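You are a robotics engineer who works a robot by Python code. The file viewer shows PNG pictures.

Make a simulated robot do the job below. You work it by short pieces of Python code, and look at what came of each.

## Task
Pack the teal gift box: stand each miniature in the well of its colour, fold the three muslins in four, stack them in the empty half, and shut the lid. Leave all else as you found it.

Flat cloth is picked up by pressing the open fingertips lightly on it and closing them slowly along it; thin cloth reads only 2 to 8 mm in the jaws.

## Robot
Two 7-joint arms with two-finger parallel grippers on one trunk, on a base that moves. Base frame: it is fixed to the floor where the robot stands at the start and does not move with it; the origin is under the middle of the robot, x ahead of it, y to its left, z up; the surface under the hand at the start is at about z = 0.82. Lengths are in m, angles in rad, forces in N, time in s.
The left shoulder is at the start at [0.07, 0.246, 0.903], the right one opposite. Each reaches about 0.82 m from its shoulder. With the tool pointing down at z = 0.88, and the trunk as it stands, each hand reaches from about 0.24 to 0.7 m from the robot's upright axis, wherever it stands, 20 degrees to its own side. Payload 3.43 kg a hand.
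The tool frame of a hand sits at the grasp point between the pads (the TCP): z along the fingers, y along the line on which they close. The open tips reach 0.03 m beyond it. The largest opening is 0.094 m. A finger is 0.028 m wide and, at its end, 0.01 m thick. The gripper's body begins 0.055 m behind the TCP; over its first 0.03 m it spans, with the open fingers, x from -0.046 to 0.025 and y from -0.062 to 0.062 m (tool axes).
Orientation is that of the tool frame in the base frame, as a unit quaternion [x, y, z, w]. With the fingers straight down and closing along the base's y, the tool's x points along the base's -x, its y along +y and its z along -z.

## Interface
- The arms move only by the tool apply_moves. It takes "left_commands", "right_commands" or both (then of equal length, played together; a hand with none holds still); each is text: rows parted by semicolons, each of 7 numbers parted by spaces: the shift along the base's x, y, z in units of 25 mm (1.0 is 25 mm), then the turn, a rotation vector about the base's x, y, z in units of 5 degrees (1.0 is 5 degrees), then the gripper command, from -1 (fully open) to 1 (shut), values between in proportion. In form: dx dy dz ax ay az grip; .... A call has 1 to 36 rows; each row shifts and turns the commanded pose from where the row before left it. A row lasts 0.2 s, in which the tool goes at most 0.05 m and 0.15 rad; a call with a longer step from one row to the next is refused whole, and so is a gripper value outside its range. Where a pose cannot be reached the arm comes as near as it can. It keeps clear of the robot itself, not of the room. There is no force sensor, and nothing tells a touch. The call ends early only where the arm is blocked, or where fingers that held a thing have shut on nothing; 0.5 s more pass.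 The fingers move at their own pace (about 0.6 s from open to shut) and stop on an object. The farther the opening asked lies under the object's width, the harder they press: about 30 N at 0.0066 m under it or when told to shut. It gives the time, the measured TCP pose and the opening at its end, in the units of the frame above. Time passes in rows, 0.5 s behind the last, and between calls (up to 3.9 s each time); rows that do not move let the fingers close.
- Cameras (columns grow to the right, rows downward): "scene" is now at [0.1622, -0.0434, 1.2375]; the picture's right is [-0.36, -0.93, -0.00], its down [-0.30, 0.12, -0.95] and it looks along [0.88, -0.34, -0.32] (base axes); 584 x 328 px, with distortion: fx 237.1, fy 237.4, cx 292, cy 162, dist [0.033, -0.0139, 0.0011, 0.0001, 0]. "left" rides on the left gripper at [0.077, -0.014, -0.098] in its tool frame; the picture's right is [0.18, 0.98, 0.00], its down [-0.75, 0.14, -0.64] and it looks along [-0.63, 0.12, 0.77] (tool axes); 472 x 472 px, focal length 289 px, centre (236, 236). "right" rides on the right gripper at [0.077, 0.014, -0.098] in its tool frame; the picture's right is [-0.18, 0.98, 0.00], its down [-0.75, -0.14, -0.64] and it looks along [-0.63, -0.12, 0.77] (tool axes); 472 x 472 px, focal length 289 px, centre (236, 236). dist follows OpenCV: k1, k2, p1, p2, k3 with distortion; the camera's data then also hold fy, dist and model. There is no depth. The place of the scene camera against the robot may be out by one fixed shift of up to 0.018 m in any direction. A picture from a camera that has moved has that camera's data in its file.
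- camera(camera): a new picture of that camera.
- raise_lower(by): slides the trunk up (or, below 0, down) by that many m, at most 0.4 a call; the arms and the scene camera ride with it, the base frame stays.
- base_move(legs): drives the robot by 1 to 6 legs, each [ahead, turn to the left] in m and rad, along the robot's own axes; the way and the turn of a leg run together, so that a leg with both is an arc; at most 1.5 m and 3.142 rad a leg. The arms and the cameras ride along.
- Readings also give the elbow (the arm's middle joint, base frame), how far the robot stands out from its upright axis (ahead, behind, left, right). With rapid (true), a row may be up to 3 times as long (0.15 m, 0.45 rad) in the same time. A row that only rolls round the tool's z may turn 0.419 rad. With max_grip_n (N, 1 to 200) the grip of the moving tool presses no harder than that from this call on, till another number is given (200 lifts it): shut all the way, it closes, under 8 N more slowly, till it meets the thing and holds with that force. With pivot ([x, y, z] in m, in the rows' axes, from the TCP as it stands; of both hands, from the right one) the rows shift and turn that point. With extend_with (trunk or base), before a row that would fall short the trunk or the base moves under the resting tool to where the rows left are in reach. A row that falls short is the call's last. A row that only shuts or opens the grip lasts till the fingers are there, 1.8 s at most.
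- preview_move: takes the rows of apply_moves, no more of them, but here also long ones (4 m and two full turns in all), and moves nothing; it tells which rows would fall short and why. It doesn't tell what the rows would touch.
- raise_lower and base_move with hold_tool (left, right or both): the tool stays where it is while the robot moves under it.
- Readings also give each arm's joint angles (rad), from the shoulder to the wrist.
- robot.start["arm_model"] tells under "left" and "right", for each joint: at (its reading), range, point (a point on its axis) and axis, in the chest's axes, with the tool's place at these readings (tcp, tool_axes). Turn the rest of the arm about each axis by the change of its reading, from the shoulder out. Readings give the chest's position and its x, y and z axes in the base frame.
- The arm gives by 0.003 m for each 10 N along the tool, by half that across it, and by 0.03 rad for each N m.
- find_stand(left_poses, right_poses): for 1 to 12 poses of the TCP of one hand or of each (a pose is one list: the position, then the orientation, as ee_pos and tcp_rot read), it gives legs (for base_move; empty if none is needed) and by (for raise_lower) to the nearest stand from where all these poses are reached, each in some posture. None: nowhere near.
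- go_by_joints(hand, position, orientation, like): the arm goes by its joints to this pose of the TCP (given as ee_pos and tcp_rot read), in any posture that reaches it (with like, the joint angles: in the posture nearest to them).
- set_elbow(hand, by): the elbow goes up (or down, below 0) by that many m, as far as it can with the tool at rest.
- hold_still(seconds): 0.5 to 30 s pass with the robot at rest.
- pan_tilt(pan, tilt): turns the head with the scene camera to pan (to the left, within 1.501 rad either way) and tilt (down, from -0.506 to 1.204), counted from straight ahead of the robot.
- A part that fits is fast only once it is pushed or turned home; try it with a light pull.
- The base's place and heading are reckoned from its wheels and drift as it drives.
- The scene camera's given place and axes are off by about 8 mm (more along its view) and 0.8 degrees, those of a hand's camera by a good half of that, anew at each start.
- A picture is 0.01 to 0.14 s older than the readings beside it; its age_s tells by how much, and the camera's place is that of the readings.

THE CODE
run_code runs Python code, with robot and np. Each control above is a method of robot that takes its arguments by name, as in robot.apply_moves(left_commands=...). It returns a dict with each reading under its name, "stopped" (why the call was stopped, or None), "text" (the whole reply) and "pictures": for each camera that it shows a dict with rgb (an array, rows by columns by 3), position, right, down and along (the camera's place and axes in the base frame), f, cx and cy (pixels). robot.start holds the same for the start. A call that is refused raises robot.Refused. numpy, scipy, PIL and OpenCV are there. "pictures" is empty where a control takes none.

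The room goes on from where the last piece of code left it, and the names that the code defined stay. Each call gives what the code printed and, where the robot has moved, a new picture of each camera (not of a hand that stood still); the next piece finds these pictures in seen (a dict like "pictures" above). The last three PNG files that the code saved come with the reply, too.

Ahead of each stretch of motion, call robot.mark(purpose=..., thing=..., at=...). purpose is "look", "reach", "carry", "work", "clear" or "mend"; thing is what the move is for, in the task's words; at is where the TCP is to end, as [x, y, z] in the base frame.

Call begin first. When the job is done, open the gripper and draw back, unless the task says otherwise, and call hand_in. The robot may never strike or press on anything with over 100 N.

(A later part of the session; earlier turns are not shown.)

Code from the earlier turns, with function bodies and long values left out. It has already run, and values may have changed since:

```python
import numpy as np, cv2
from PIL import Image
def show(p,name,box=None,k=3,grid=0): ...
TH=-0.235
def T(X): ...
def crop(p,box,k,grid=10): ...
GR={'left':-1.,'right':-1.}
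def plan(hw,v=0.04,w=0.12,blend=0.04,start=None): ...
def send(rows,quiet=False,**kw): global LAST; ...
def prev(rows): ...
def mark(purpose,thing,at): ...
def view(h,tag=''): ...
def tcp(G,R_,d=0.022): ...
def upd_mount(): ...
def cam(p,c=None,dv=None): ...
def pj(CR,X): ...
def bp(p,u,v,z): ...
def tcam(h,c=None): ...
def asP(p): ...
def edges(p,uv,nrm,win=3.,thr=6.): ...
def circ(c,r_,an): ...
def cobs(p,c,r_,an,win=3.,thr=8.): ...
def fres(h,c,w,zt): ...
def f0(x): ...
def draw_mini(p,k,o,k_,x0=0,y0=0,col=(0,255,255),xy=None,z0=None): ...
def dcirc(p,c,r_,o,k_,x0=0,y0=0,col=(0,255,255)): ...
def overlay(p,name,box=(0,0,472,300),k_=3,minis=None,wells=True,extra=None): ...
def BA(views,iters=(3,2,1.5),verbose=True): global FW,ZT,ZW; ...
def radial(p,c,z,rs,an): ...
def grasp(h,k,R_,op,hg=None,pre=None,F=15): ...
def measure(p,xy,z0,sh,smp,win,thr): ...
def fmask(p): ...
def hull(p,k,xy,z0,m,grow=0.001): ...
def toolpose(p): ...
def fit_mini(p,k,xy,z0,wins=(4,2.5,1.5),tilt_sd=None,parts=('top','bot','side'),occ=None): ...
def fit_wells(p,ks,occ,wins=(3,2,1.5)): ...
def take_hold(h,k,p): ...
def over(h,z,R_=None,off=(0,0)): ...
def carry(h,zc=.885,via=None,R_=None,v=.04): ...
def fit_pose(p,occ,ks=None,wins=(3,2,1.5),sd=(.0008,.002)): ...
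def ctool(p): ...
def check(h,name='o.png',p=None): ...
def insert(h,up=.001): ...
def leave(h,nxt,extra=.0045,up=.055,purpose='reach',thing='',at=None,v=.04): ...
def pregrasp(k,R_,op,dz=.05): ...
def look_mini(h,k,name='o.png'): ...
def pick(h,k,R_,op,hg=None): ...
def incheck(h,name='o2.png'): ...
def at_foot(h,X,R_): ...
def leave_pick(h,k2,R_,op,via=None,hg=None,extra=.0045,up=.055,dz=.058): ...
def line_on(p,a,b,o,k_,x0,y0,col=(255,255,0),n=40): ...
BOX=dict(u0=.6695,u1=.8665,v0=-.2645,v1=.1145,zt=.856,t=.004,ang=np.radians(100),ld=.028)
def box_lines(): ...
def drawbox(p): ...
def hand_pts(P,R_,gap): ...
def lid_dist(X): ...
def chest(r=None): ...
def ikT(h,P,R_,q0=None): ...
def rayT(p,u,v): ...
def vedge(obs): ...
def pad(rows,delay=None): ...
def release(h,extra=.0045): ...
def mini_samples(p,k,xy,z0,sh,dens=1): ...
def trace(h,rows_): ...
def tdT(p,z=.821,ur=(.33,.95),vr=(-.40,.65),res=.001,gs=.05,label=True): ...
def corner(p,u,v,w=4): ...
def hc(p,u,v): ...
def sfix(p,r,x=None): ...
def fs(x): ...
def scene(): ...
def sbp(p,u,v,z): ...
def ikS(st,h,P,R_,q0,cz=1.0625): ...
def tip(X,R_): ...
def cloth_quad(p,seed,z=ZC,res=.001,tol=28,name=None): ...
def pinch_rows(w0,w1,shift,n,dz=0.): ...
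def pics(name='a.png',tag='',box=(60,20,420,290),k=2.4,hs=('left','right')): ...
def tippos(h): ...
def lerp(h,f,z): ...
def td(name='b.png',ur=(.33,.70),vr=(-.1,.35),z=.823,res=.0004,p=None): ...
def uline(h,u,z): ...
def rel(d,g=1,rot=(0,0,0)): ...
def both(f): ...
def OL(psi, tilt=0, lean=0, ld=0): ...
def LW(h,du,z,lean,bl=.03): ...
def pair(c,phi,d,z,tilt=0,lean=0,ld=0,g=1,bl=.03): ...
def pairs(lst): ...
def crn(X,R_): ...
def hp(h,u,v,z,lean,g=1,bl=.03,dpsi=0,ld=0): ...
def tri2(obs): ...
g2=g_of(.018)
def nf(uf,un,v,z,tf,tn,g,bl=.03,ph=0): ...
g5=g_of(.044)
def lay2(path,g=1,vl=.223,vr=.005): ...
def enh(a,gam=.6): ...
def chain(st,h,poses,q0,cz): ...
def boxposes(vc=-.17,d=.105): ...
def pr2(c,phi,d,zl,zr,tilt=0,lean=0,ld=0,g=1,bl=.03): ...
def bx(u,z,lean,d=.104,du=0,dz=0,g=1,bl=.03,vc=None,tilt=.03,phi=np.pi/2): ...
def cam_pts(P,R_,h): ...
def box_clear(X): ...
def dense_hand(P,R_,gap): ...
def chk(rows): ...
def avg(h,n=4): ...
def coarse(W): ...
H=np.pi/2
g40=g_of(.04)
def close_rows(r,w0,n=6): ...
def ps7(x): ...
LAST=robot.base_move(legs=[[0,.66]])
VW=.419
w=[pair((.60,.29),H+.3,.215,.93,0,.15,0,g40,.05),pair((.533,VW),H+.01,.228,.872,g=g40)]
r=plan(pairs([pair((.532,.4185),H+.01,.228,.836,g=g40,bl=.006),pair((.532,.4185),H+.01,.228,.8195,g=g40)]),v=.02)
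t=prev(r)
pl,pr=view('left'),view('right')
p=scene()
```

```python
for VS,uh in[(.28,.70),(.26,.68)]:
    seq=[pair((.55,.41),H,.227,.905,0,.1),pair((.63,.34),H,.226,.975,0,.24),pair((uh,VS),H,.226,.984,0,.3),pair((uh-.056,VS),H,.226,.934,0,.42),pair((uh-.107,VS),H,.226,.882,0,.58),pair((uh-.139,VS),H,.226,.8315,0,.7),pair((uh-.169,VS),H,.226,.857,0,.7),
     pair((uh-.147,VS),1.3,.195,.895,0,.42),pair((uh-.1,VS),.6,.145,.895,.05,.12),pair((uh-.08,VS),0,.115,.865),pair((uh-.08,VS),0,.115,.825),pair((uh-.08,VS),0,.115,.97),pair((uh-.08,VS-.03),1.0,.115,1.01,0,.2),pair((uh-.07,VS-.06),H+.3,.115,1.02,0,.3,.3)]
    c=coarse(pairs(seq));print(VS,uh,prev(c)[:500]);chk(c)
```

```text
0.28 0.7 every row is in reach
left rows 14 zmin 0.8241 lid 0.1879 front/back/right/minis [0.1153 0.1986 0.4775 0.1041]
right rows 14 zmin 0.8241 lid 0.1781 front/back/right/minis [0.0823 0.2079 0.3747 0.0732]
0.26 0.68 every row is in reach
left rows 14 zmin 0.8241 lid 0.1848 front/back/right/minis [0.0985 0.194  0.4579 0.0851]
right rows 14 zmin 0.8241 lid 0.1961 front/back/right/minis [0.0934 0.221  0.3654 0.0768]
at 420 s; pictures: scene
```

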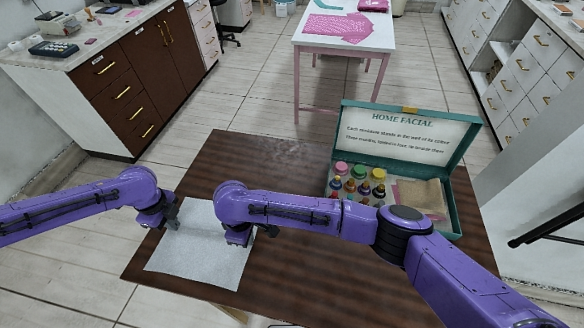

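```python
VS,uh,DW=.28,.68,.2275
mark('work','white muslin',[uh-.009,VS,1.01])
r=plan(pairs([pair((.545,.412),H,DW,.91,0,.1),pair((.61,.35),H,DW,.978,0,.24),pair((uh,VS),H,DW,.985,0,.3)]),v=.03)
t=prev(r);assert 'every row' in t;send(r)
ps=pics('a.png',box=(0,40,472,330),k=1.5)
assert min(LAST['left_finger_gap'],LAST['right_finger_gap'])>.0015
mark('work','white muslin',[uh-.158,VS,.854])
r1=plan(pairs([pair((uh+u,VS),H,DW,z,0,l,bl=b) for u,z,l,b in[(-.006,.955,.33,.02),(-.056,.934,.42,.03),(-.107,.882,.58,.03),(-.139,.8315,.7,0)]]),v=.018)
for h in r1: r1[h].append(rel([-.001,0,.006],g2))
t=prev(r1);assert 'every row' in t;send(r1)
mark('reach','white muslin',[.60,VS,.895])
w=[pair((uh-.169,VS),H,DW,.856,0,.7,0,g2,.015),pair((uh-.147,VS),1.3,.195,.895,0,.42,0,g5),pair((uh-.101,VS),.6,.15,.895,.03,.12,0,g5),nf(.658,.541,VS,.865,0,.0,g5)]
r=plan(pairs(w),v=.035,w=.14);t=prev(r);print(t[:200]);assert 'every row' in t
send(r)
ps=pics('c.png',box=(0,0,472,330),k=1.8)
Image.fromarray(enh(np.hstack([tdT(p_,.824,(.49,.71),(.125,.435),.0004) for p_ in ps]),1.2)).save('b.png')
```

```text
t 423.3 rows 12
  left [0.6711 0.3938 1.0115] yaw/tilt/roll [-1.565  0.002  0.293] gap 0.0019 q [ 1.72  0.86  1.32  1.85 -1.32 -1.42 -0.35] elb [0.36 0.6  1.25]
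  right [0.6724 0.1661 1.0124] yaw/tilt/roll [ 1.569  0.004 -0.297] gap 0.0022 q [ 1.23  0.44  1.85  1.82 -1.39 -2.17  0.66] elb [ 0.57 -0.16  1.14]
t 427.6 rows 16
  left [0.5203 0.3934 0.8603] yaw/tilt/roll [-1.578 -0.007  0.699] gap 0.0179 q [ 1.25  1.24  1.07  2.34 -2.78 -1.08  0.25] elb [0.24 0.64 1.17]
  right [0.5199 0.1664 0.8603] yaw/tilt/roll [ 1.567  0.002 -0.702] gap 0.0182 q [ 0.93  0.33  1.34  2.06 -2.11 -2.29  1.25] elb [ 0.53 -0.14  1.05]
every row is in reach
t 431.4 rows 16
  left [0.6576 0.2803 0.8953] yaw/tilt/roll [-3.141 -0.     0.004] gap 0.0442 q [ 1.48  0.44  1.3   1.54 -1.21 -1.49 -1.8 ] elb [0.44 0.51 1.19]
  right [0.5415 0.2797 0.8955] yaw/tilt/roll [-0.002  0.     0.   ] gap 0.0442 q [ 0.92  0.03  1.82  1.54 -1.5  -2.15  2.33] elb [ 0.52 -0.05  1.05]
at 431 s; pictures: scene, right, left, a.png, c.png, b.png
```

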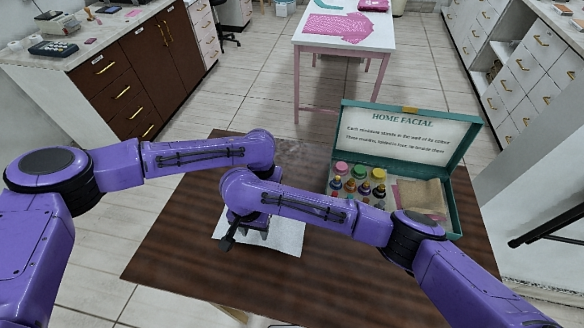

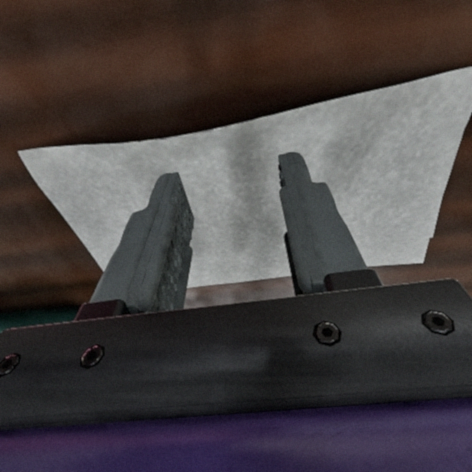

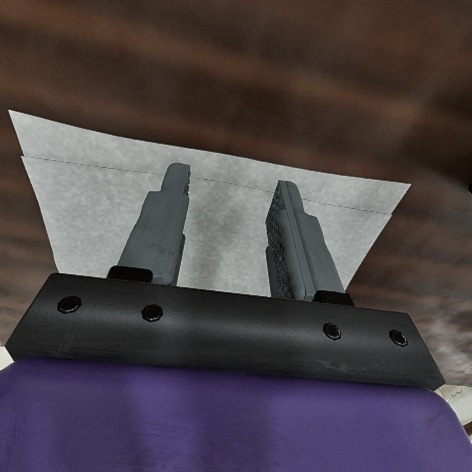

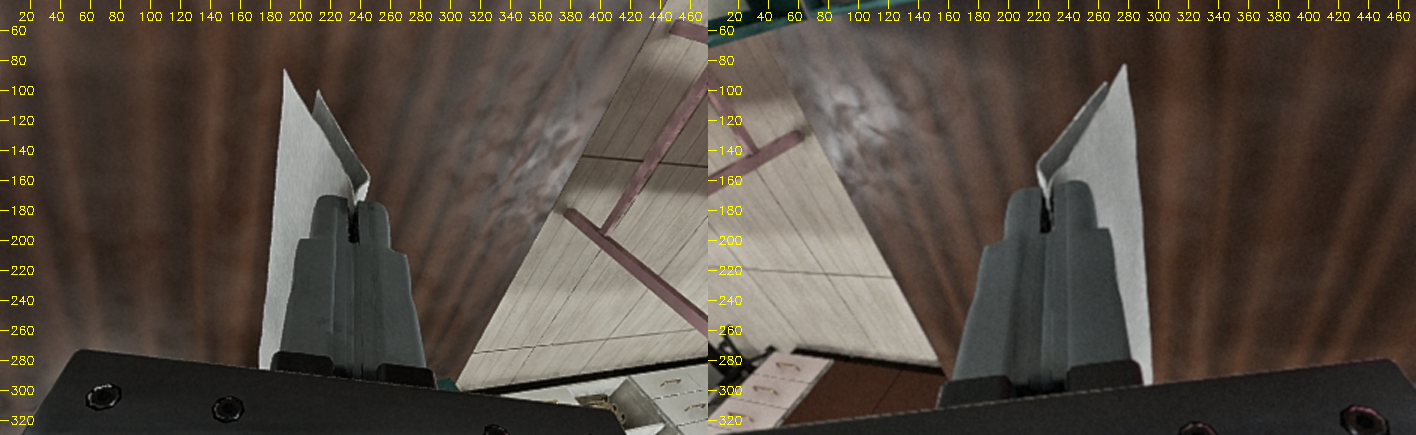

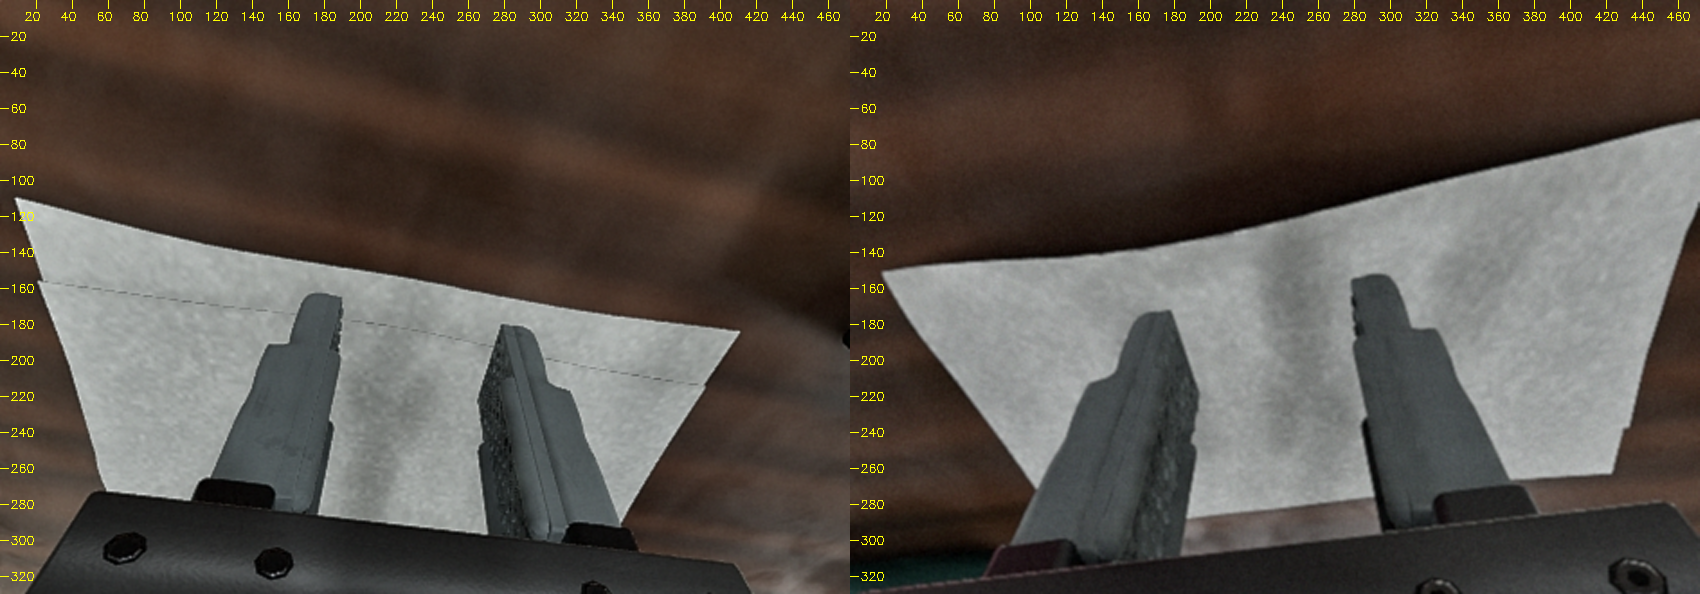

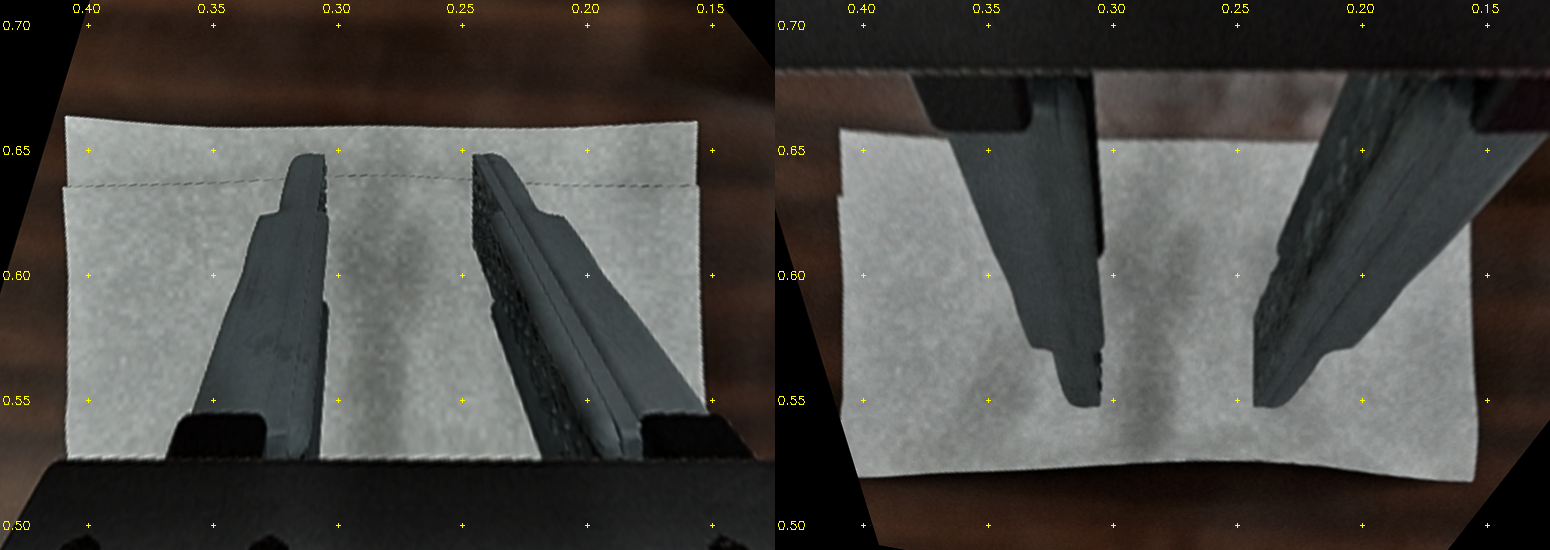

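```python
mark('reach','white muslin',[.598,.282,.85])
a=nf(.655,.54,.2822,.836,0,0,g5,.006);b=nf(.655,.54,.2822,.8195,0,0,g5)
r=plan(pairs([a,b]),v=.018);close_rows(r,.044,7)
t=prev(r);assert 'every row' in t
send(r);pl,pr=avg('left',2),avg('right',2);print(tippos('left'),tippos('right'))
Image.fromarray(enh(np.hstack([crop(p_,(160,130,300,250),6,10) for p_ in(pl,pr)]),.8)).save('a.png')
Image.fromarray(enh(tdT(pl,.824,(.56,.70),(.15,.42),.00025),1.1)).save('b.png')
```

```text
t 439.9 rows 13
  left [0.6553 0.2813 0.8522] yaw/tilt/roll [-3.139 -0.002 -0.002] gap 0.0019 q [ 1.4   0.41  1.27  1.48 -1.29 -1.42 -1.84] elb [0.44 0.5  1.17]
  right [0.5387 0.2823 0.8516] yaw/tilt/roll [0.004 0.004 0.004] gap 0.0032 q [ 0.85  0.02  1.78  1.46 -1.64 -2.01  2.22] elb [ 0.51 -0.05  1.04]
[0.6554 0.2814 0.8222] [0.5388 0.2824 0.8216]
at 440 s; pictures: scene, right, left, a.png, b.png
```

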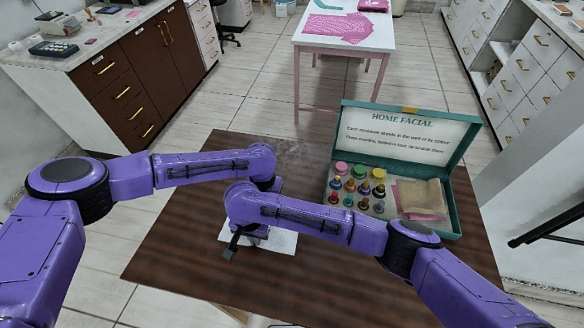

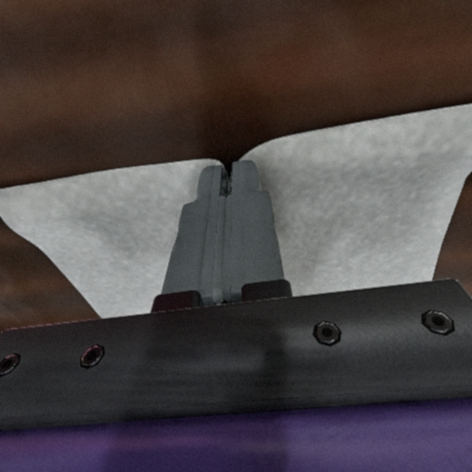

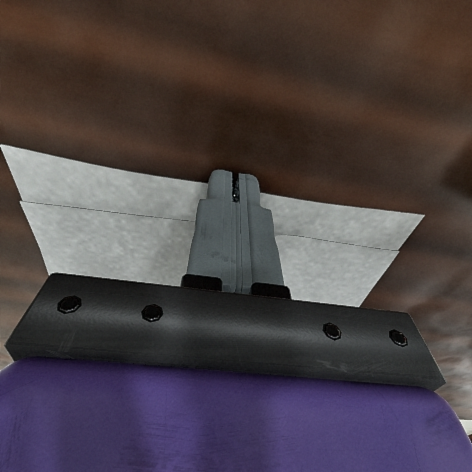

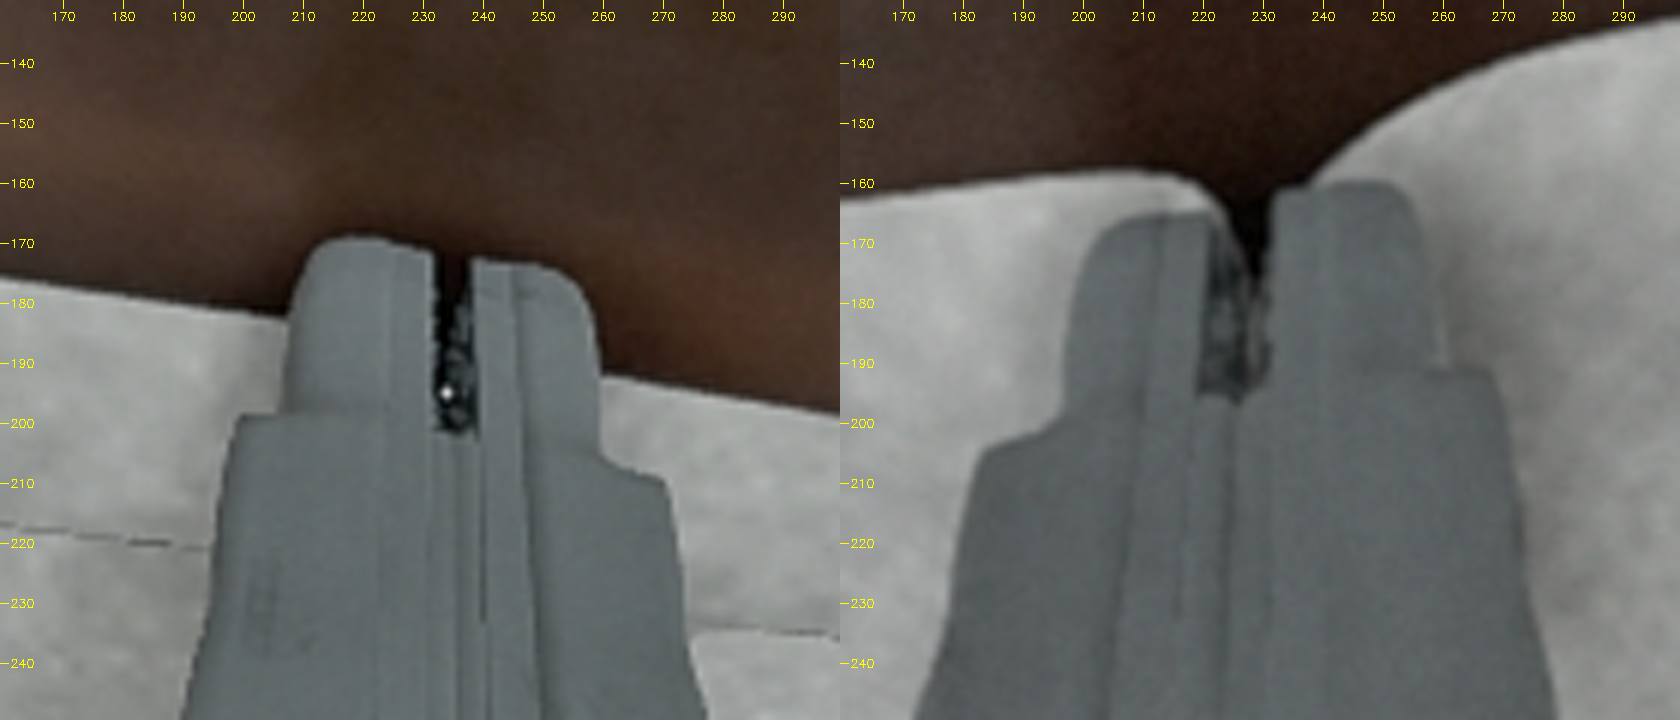

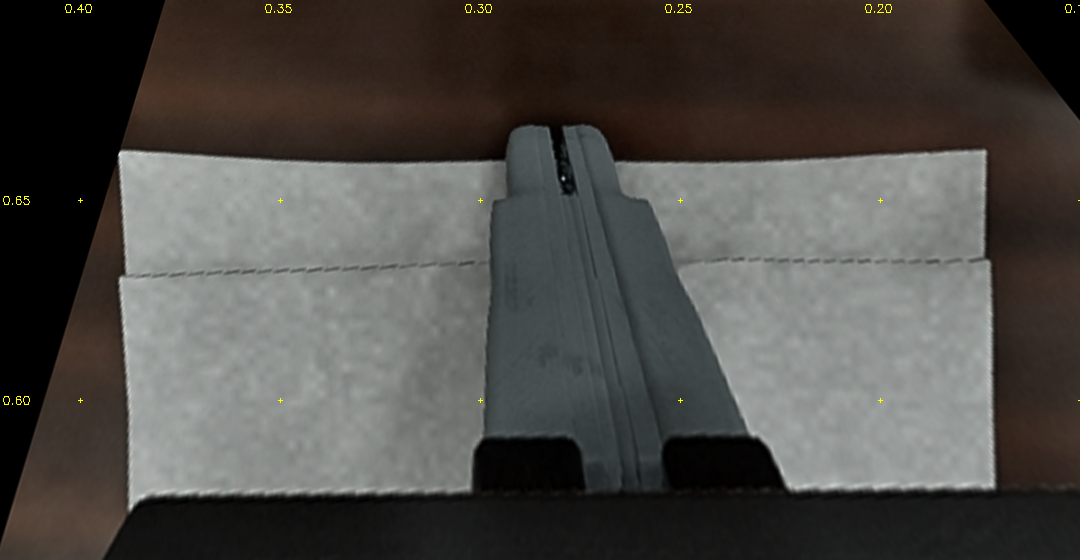

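```python
import inspect
print(GR, tippos('left'), tippos('right'))
```

```text
{'left': np.float64(1.0), 'right': np.float64(1.0)} [0.6554 0.2814 0.8222] [0.5388 0.2824 0.8216]
at 440 s; pictures: none, as the robot has not moved
```

```python
from PIL import Image
ps=scene();pl=view('left');pr_=view('right')
Image.fromarray(ps['rgb']).resize((1168,656),Image.LANCZOS).save('s.png')
Image.fromarray(np.hstack([pl['rgb'],pr_['rgb']])).resize((1416,708),Image.LANCZOS).save('h.png')
```

```text
at 440 s; pictures: s.png, h.png
```

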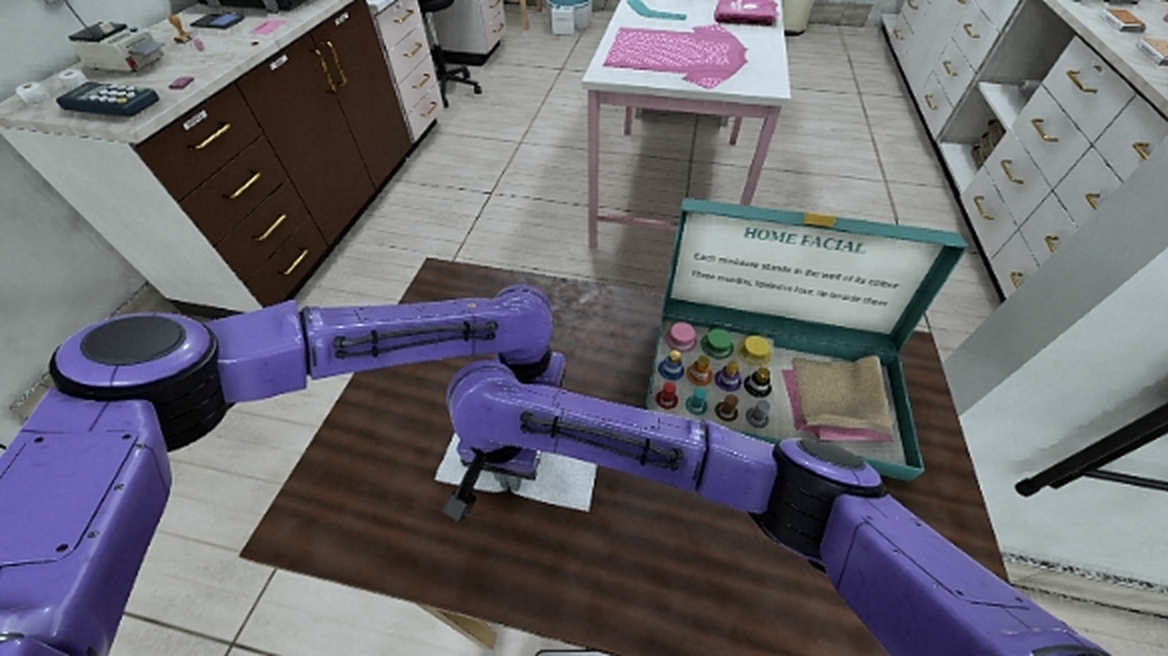

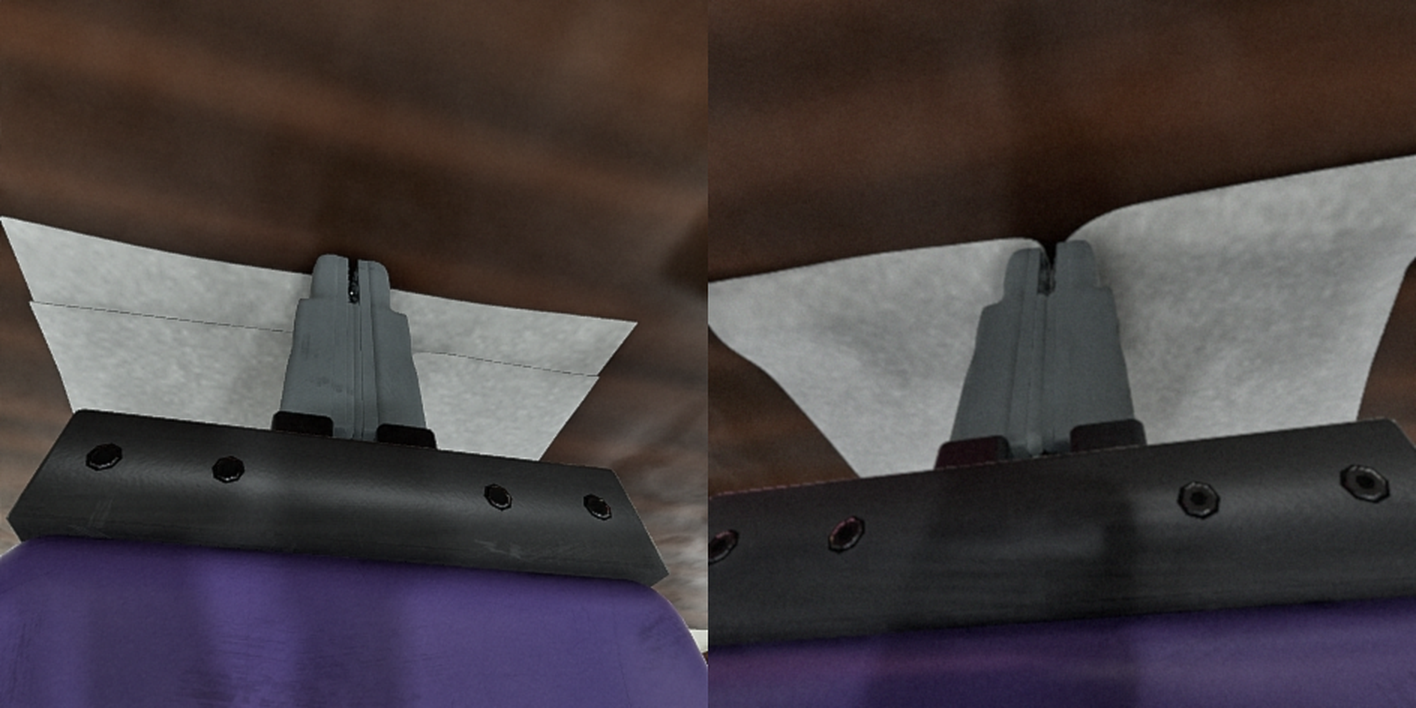

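```python
c0=(tippos('left')[:2]+tippos('right')[:2])/2;print(c0)
W=pairs([pair(c0,0,.1166,.85,0),pair(c0,0,.1155,.905,0)])
rows=plan(W,v=.02,w=.1)
print(len(rows['left']),prev(rows)[:300])
mark('work','white muslin',W['left'][-1][0])
r=send(rows)
ps=scene();pl=view('left');pr_=view('right')
show(ps,'s.png',(160,130,400,290),5)
Image.fromarray(np.hstack([pl['rgb'],pr_['rgb']])).resize((1416,708),Image.LANCZOS).save('h.png')
print(tippos('left'),tippos('right'))
```

```text
[0.5971 0.2819]
7 every row is in reach
t 441.8 rows 7
  left [0.6548 0.2827 0.9316] yaw/tilt/roll [ 3.14   0.004 -0.002] gap 0.0019 q [ 1.57  0.47  1.3   1.6  -1.13 -1.55 -1.77] elb [0.44 0.52 1.21]
  right [0.5398 0.282  0.933 ] yaw/tilt/roll [-0.004 -0.003 -0.006] gap 0.0032 q [ 0.99  0.02  1.83  1.58 -1.35 -2.24  2.43] elb [ 0.53 -0.05  1.07]
[0.6546 0.2828 0.9016] [0.5397 0.2818 0.903 ]
at 442 s; pictures: scene, right, left, s.png, h.png
```

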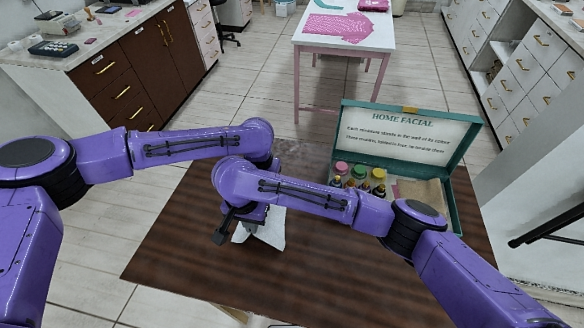

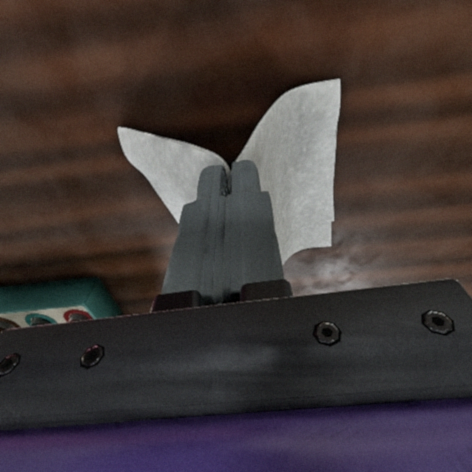

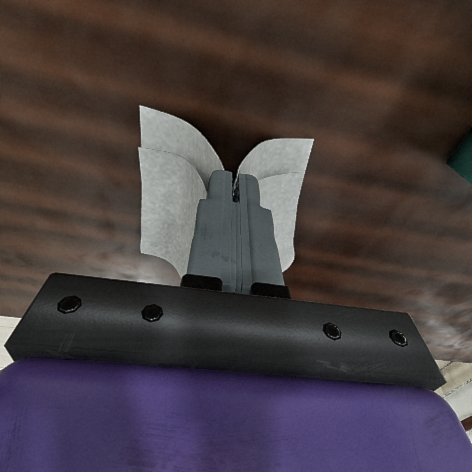

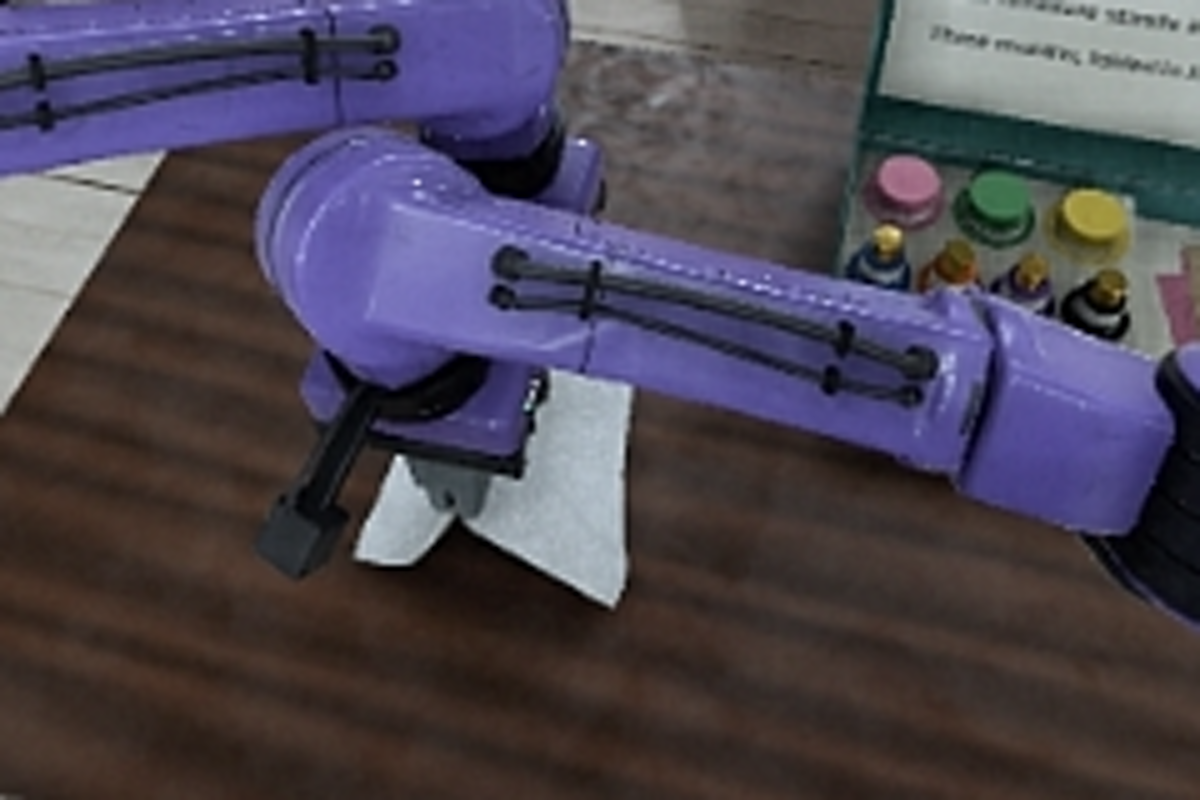

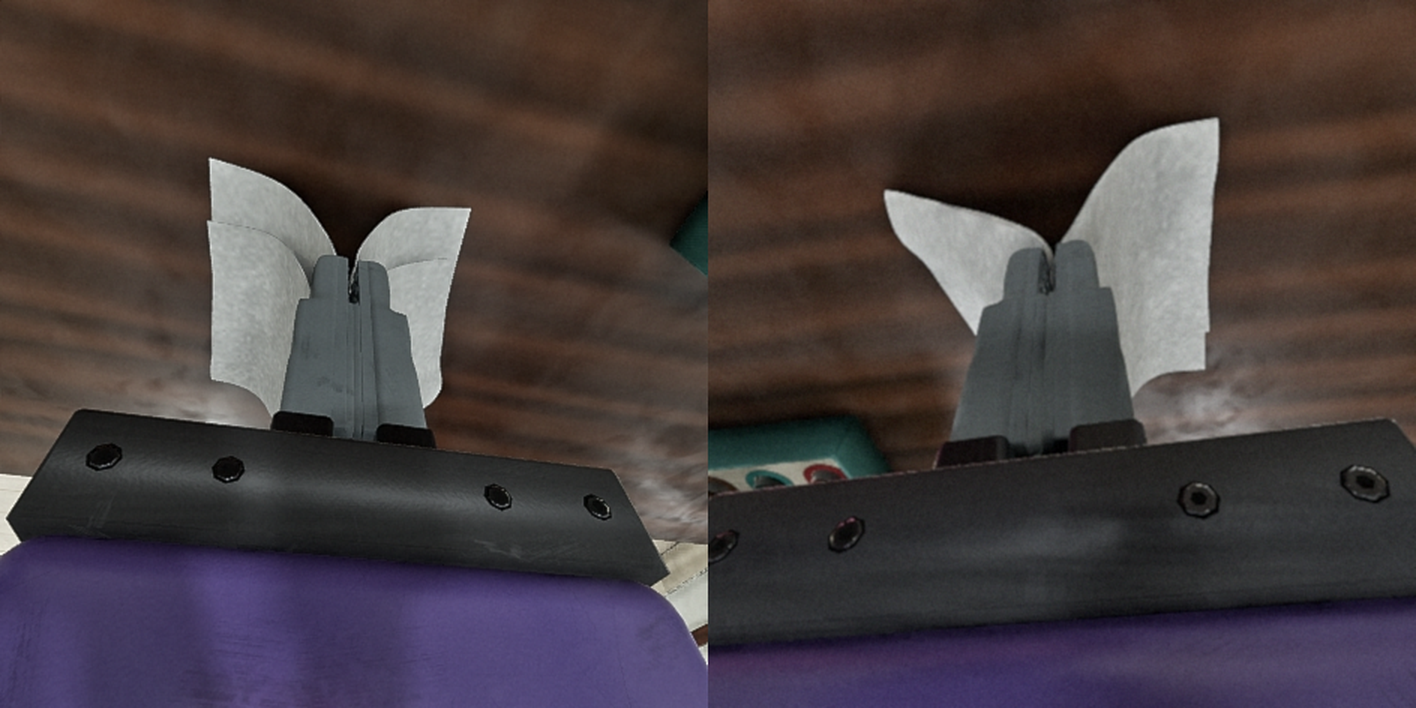

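```python
print(LAST['t'],tippos('left'),tippos('right'),LAST['left_finger_gap'],LAST['right_finger_gap'])
r0=robot.camera(camera='scene');print(r0['text'][:1500])
W=pairs([pair(c0,0,.1155,.96,0),pair((0.60,0.265),.45,.115,1.0,0,.08,0),pair((0.60,0.25),1.0,.115,1.012,0,.2,.15),pair((0.61,0.22),H+.3,.115,1.02,0,.3,.3)])
rows=plan(W,v=.025,w=.11)
print(len(rows['left']),prev(rows)[:600])
chk(rows)
```

```text
441.8 [0.6546 0.2828 0.9016] [0.5397 0.2818 0.903 ] 0.0019 0.0032
taken
22 every row is in reach
left rows 22 zmin 0.9108 lid 0.2139 front/back/right/minis [0.1612 0.2544 0.4989 0.1506]
right rows 22 zmin 0.9119 lid 0.2524 front/back/right/minis [0.1733 0.2839 0.415  0.1521]
at 442 s; pictures: scene
```

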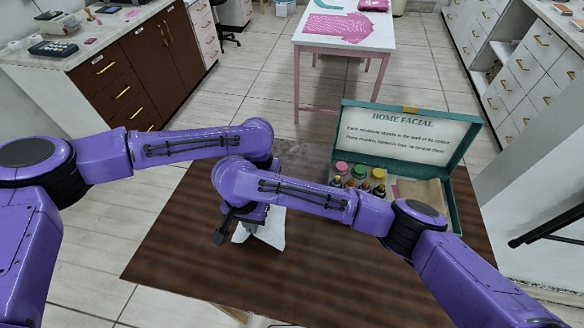

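```python
mark('carry','white muslin',W['left'][-1][0])
r=send(rows)
ps=scene();pl=view('left');pr_=view('right')
show(ps,'s.png',(180,90,420,250),5)
Image.fromarray(np.hstack([pl['rgb'],pr_['rgb']])).resize((1416,708),Image.LANCZOS).save('h.png')
print(tippos('left'),tippos('right'))
print(r['text'])
```

```text
t 446.8 rows 22
  left [0.585  0.2727 1.0491] yaw/tilt/roll [-1.27   0.001  0.298] gap 0.0019 q [ 2.12  0.57  1.09  2.14 -1.18 -1.41  0.44] elb [0.39 0.54 1.34]
  right [0.6192 0.1624 1.0489] yaw/tilt/roll [ 1.87  -0.001 -0.301] gap 0.0032 q [ 1.14  0.46  2.    2.04 -1.25 -2.36  0.58] elb [ 0.57 -0.17  1.12]
[0.5934 0.2753 1.0204] [0.6277 0.165  1.0203]
t: 446.8
left_ee_pos: [0.6324, 0.129, 1.0491]
left_tcp_rot: [0.676, 0.722, 0.108, 0.102]
left_finger_gap: 0.0019
left_joint angles: [2.117, 0.569, 1.087, 2.14, -1.175, -1.41, 0.436]
left_elbow: [0.502, 0.433, 1.343]
right_ee_pos: [0.64, 0.0138, 1.0489]
right_tcp_rot: [0.721, -0.676, 0.103, -0.109]
right_finger_gap: 0.0032
right_joint angles: [1.141, 0.459, 1.997, 2.039, -1.255, -2.361, 0.576]
right_elbow: [0.51, -0.298, 1.119]
left joints allow a turn about the tool's z of: [3.665, -3.84]
right joints allow a turn about the tool's z of: [2.618, -3.665]
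trunk travel left (down, up): [-0.802, 0.038]
robot x, y, heading: [0.1978, 0.0595, -0.027]
stands out: [0.48, 0.27, 0.45, 0.42]
chest position: [0.196, 0.0596, 1.2209]
chest axes: [[0.9998, -0.022, -0.0002], [0.022, 0.9998, -0.0001], [0.0002, 0.0001, 1.0]]
head pan, tilt: [0.0, 0.901]
at 447 s; pictures: scene, right, left, s.png, h.png
```

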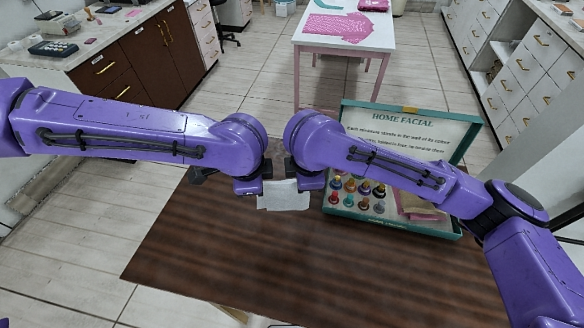

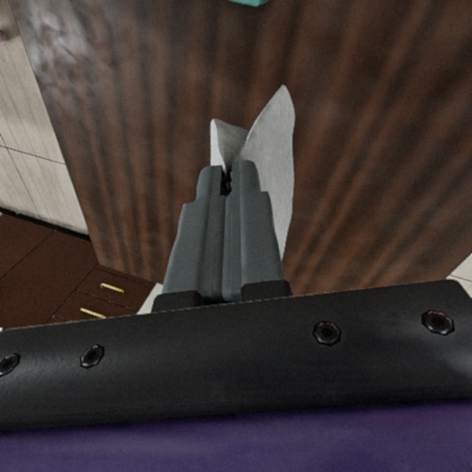

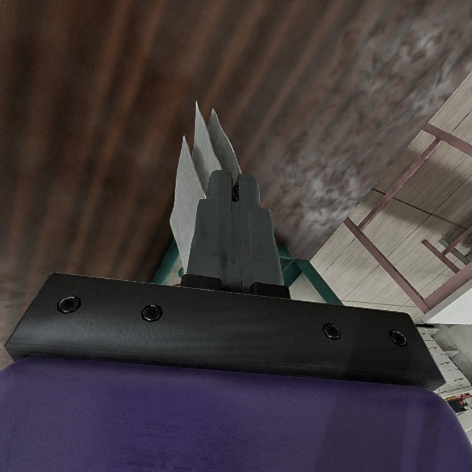

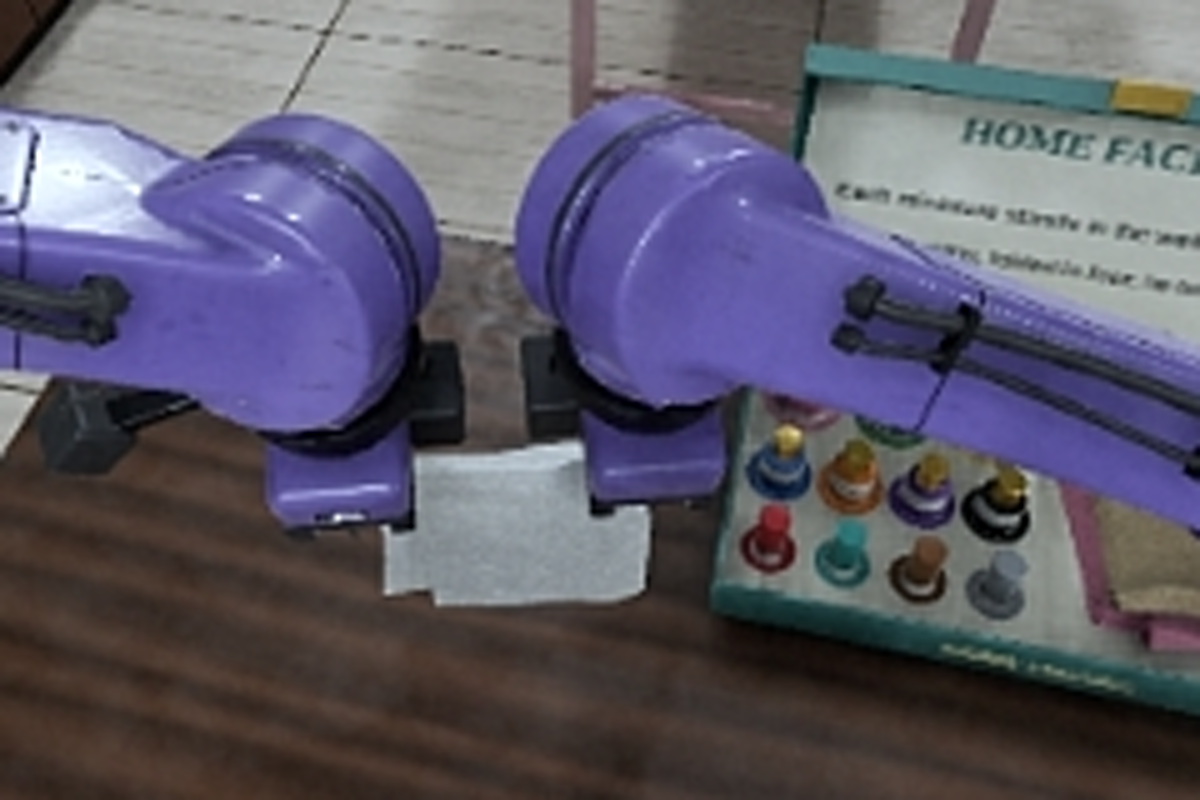

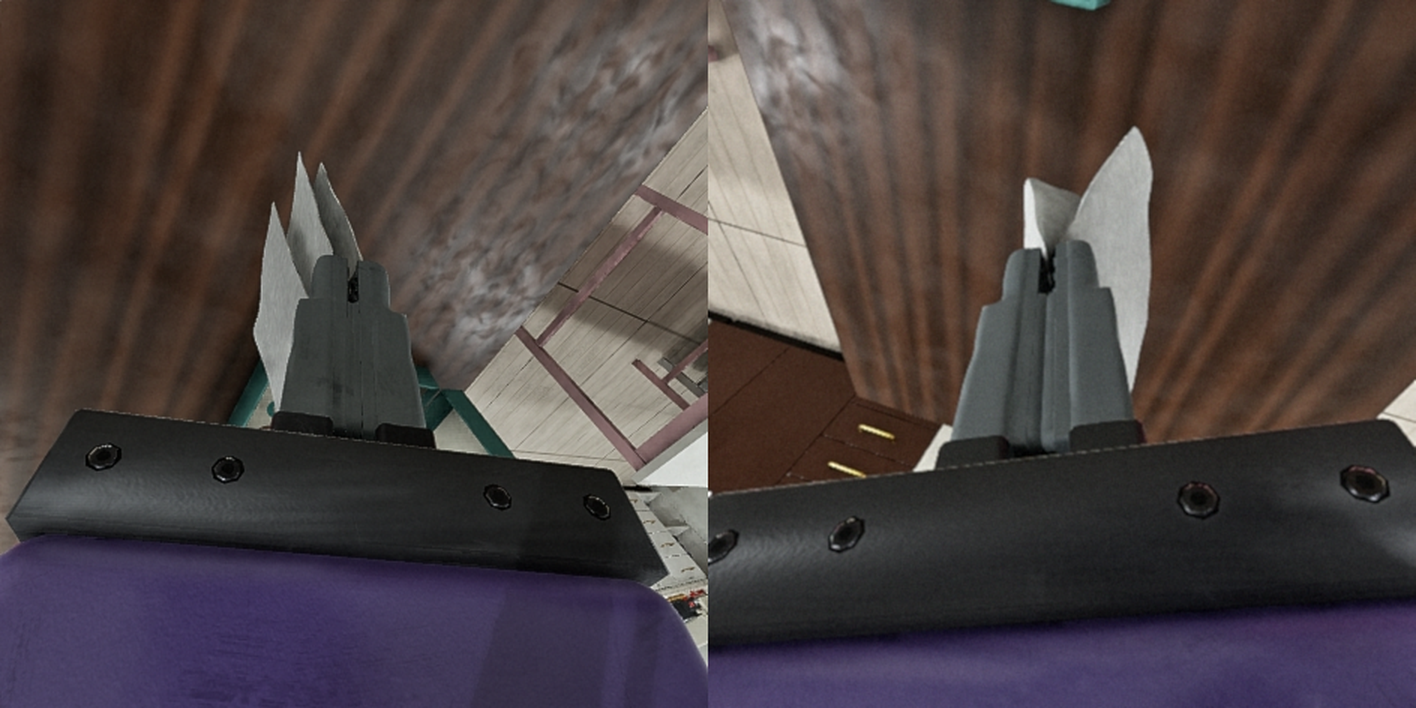

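```python
mark('carry','white muslin',[0.593,-0.063,1.05])
LAST=robot.base_move(legs=[[0,-0.646]])
print(LAST['text'])
ps=scene();pl=view('left');pr_=view('right')
overlay(ps,'s.png',(150,60,430,250),4,minis=[],wells=False,extra=drawbox(ps))
a=crop(pl,(0,0,472,472),2,0);b=crop(pr_,(0,0,472,472),2,0)
drawbox(pl)(a,2,0,0);drawbox(pr_)(b,2,0,0)
Image.fromarray(np.hstack([a,b])).save('h.png')
print(tippos('left'),tippos('right'),BOX)
```

```text
t: 449.8
left_ee_pos: [0.5907, -0.1397, 1.0488]
left_tcp_rot: [0.865, 0.479, 0.071, 0.13]
left_finger_gap: 0.0019
left_joint angles: [2.117, 0.567, 1.087, 2.138, -1.175, -1.408, 0.436]
left_elbow: [0.662, 0.184, 1.343]
right_ee_pos: [0.5294, -0.2376, 1.0487]
right_tcp_rot: [-0.479, 0.865, -0.132, 0.072]
right_finger_gap: 0.0032
right_joint angles: [1.143, 0.461, 1.995, 2.04, -1.257, -2.358, 0.574]
right_elbow: [0.242, -0.414, 1.119]
trunk travel left (down, up): [-0.801, 0.039]
robot x, y, heading: [0.198, 0.0608, -0.646]
stands out: [0.48, 0.27, 0.45, 0.42]
chest position: [0.1958, 0.0591, 1.2209]
chest axes: [[0.799, -0.6013, -0.0002], [0.6013, 0.799, 0.0003], [0.0, -0.0004, 1.0]]
head pan, tilt: [0.0, 0.901]
Traceback (most recent call last):
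  File "code14", line 26, in overlay
    if extra: extra(o,k_,box[0],box[1])
              ~~~~~^^^^^^^^^^^^^^^^^^^^
  File "code28", line 21, in ex
    for a,b in box_lines(): line_on(p,a,b,o,k_,x0,y0)
                            ~~~~~~~^^^^^^^^^^^^^^^^^^
  File "code28", line 7, in line_on
    CR=cam(p);X=np.linspace(a,b,n);ok=((X-CR[0])@CR[1][:,2])>.02
  File "code13", line 15, in cam
    c=CAL[p['hand']] if c is None else c
          ~^^^^^^^^
KeyError: 'hand'
at 450 s; pictures: scene, right, left
```

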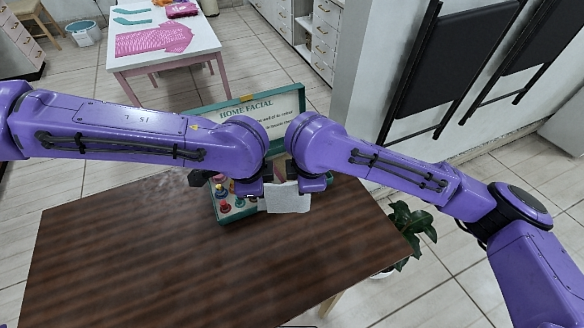

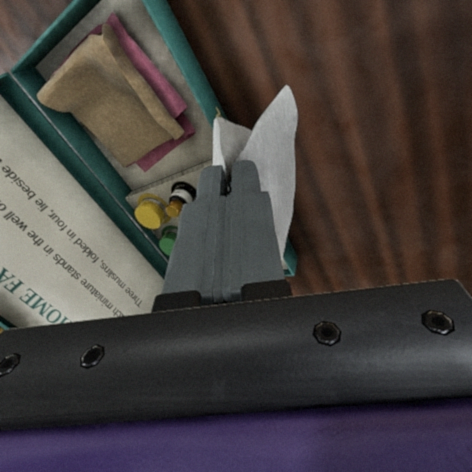

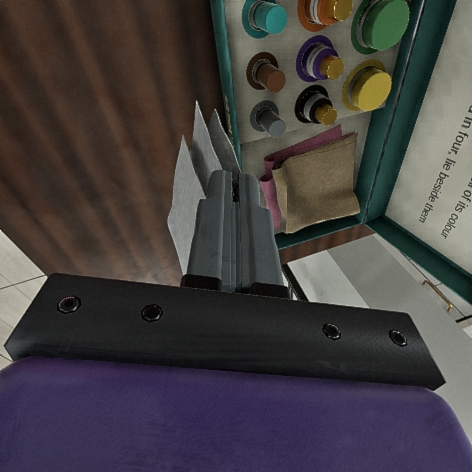

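```python
pl=avg('left');pr_=avg('right')
overlay(pl,'l.png',(180,0,472,300),4,minis=[],wells=True,extra=drawbox(pl))
overlay(pr_,'r.png',(0,0,320,300),4,minis=[],wells=False,extra=drawbox(pr_))
print(tippos('left'),tippos('right'),BOX)
a=tdT(pl,.84,(.62,.92),(-.30,.02),.0005);b=tdT(pr_,.84,(.62,.92),(-.30,.02),.0005)
Image.fromarray(enh(np.hstack([a,b]),.75)).save('t.png')
```

```text
[ 0.6153 -0.0012  1.0201] [ 0.5786 -0.1107  1.0201] {'u0': 0.668, 'u1': 0.869, 'v0': -0.261, 'v1': 0.118, 'zt': 0.8527, 't': 0.0035, 'ang': np.float64(1.7627825445142729), 'ld': 0.034}
at 450 s; pictures: l.png, r.png, t.png
```

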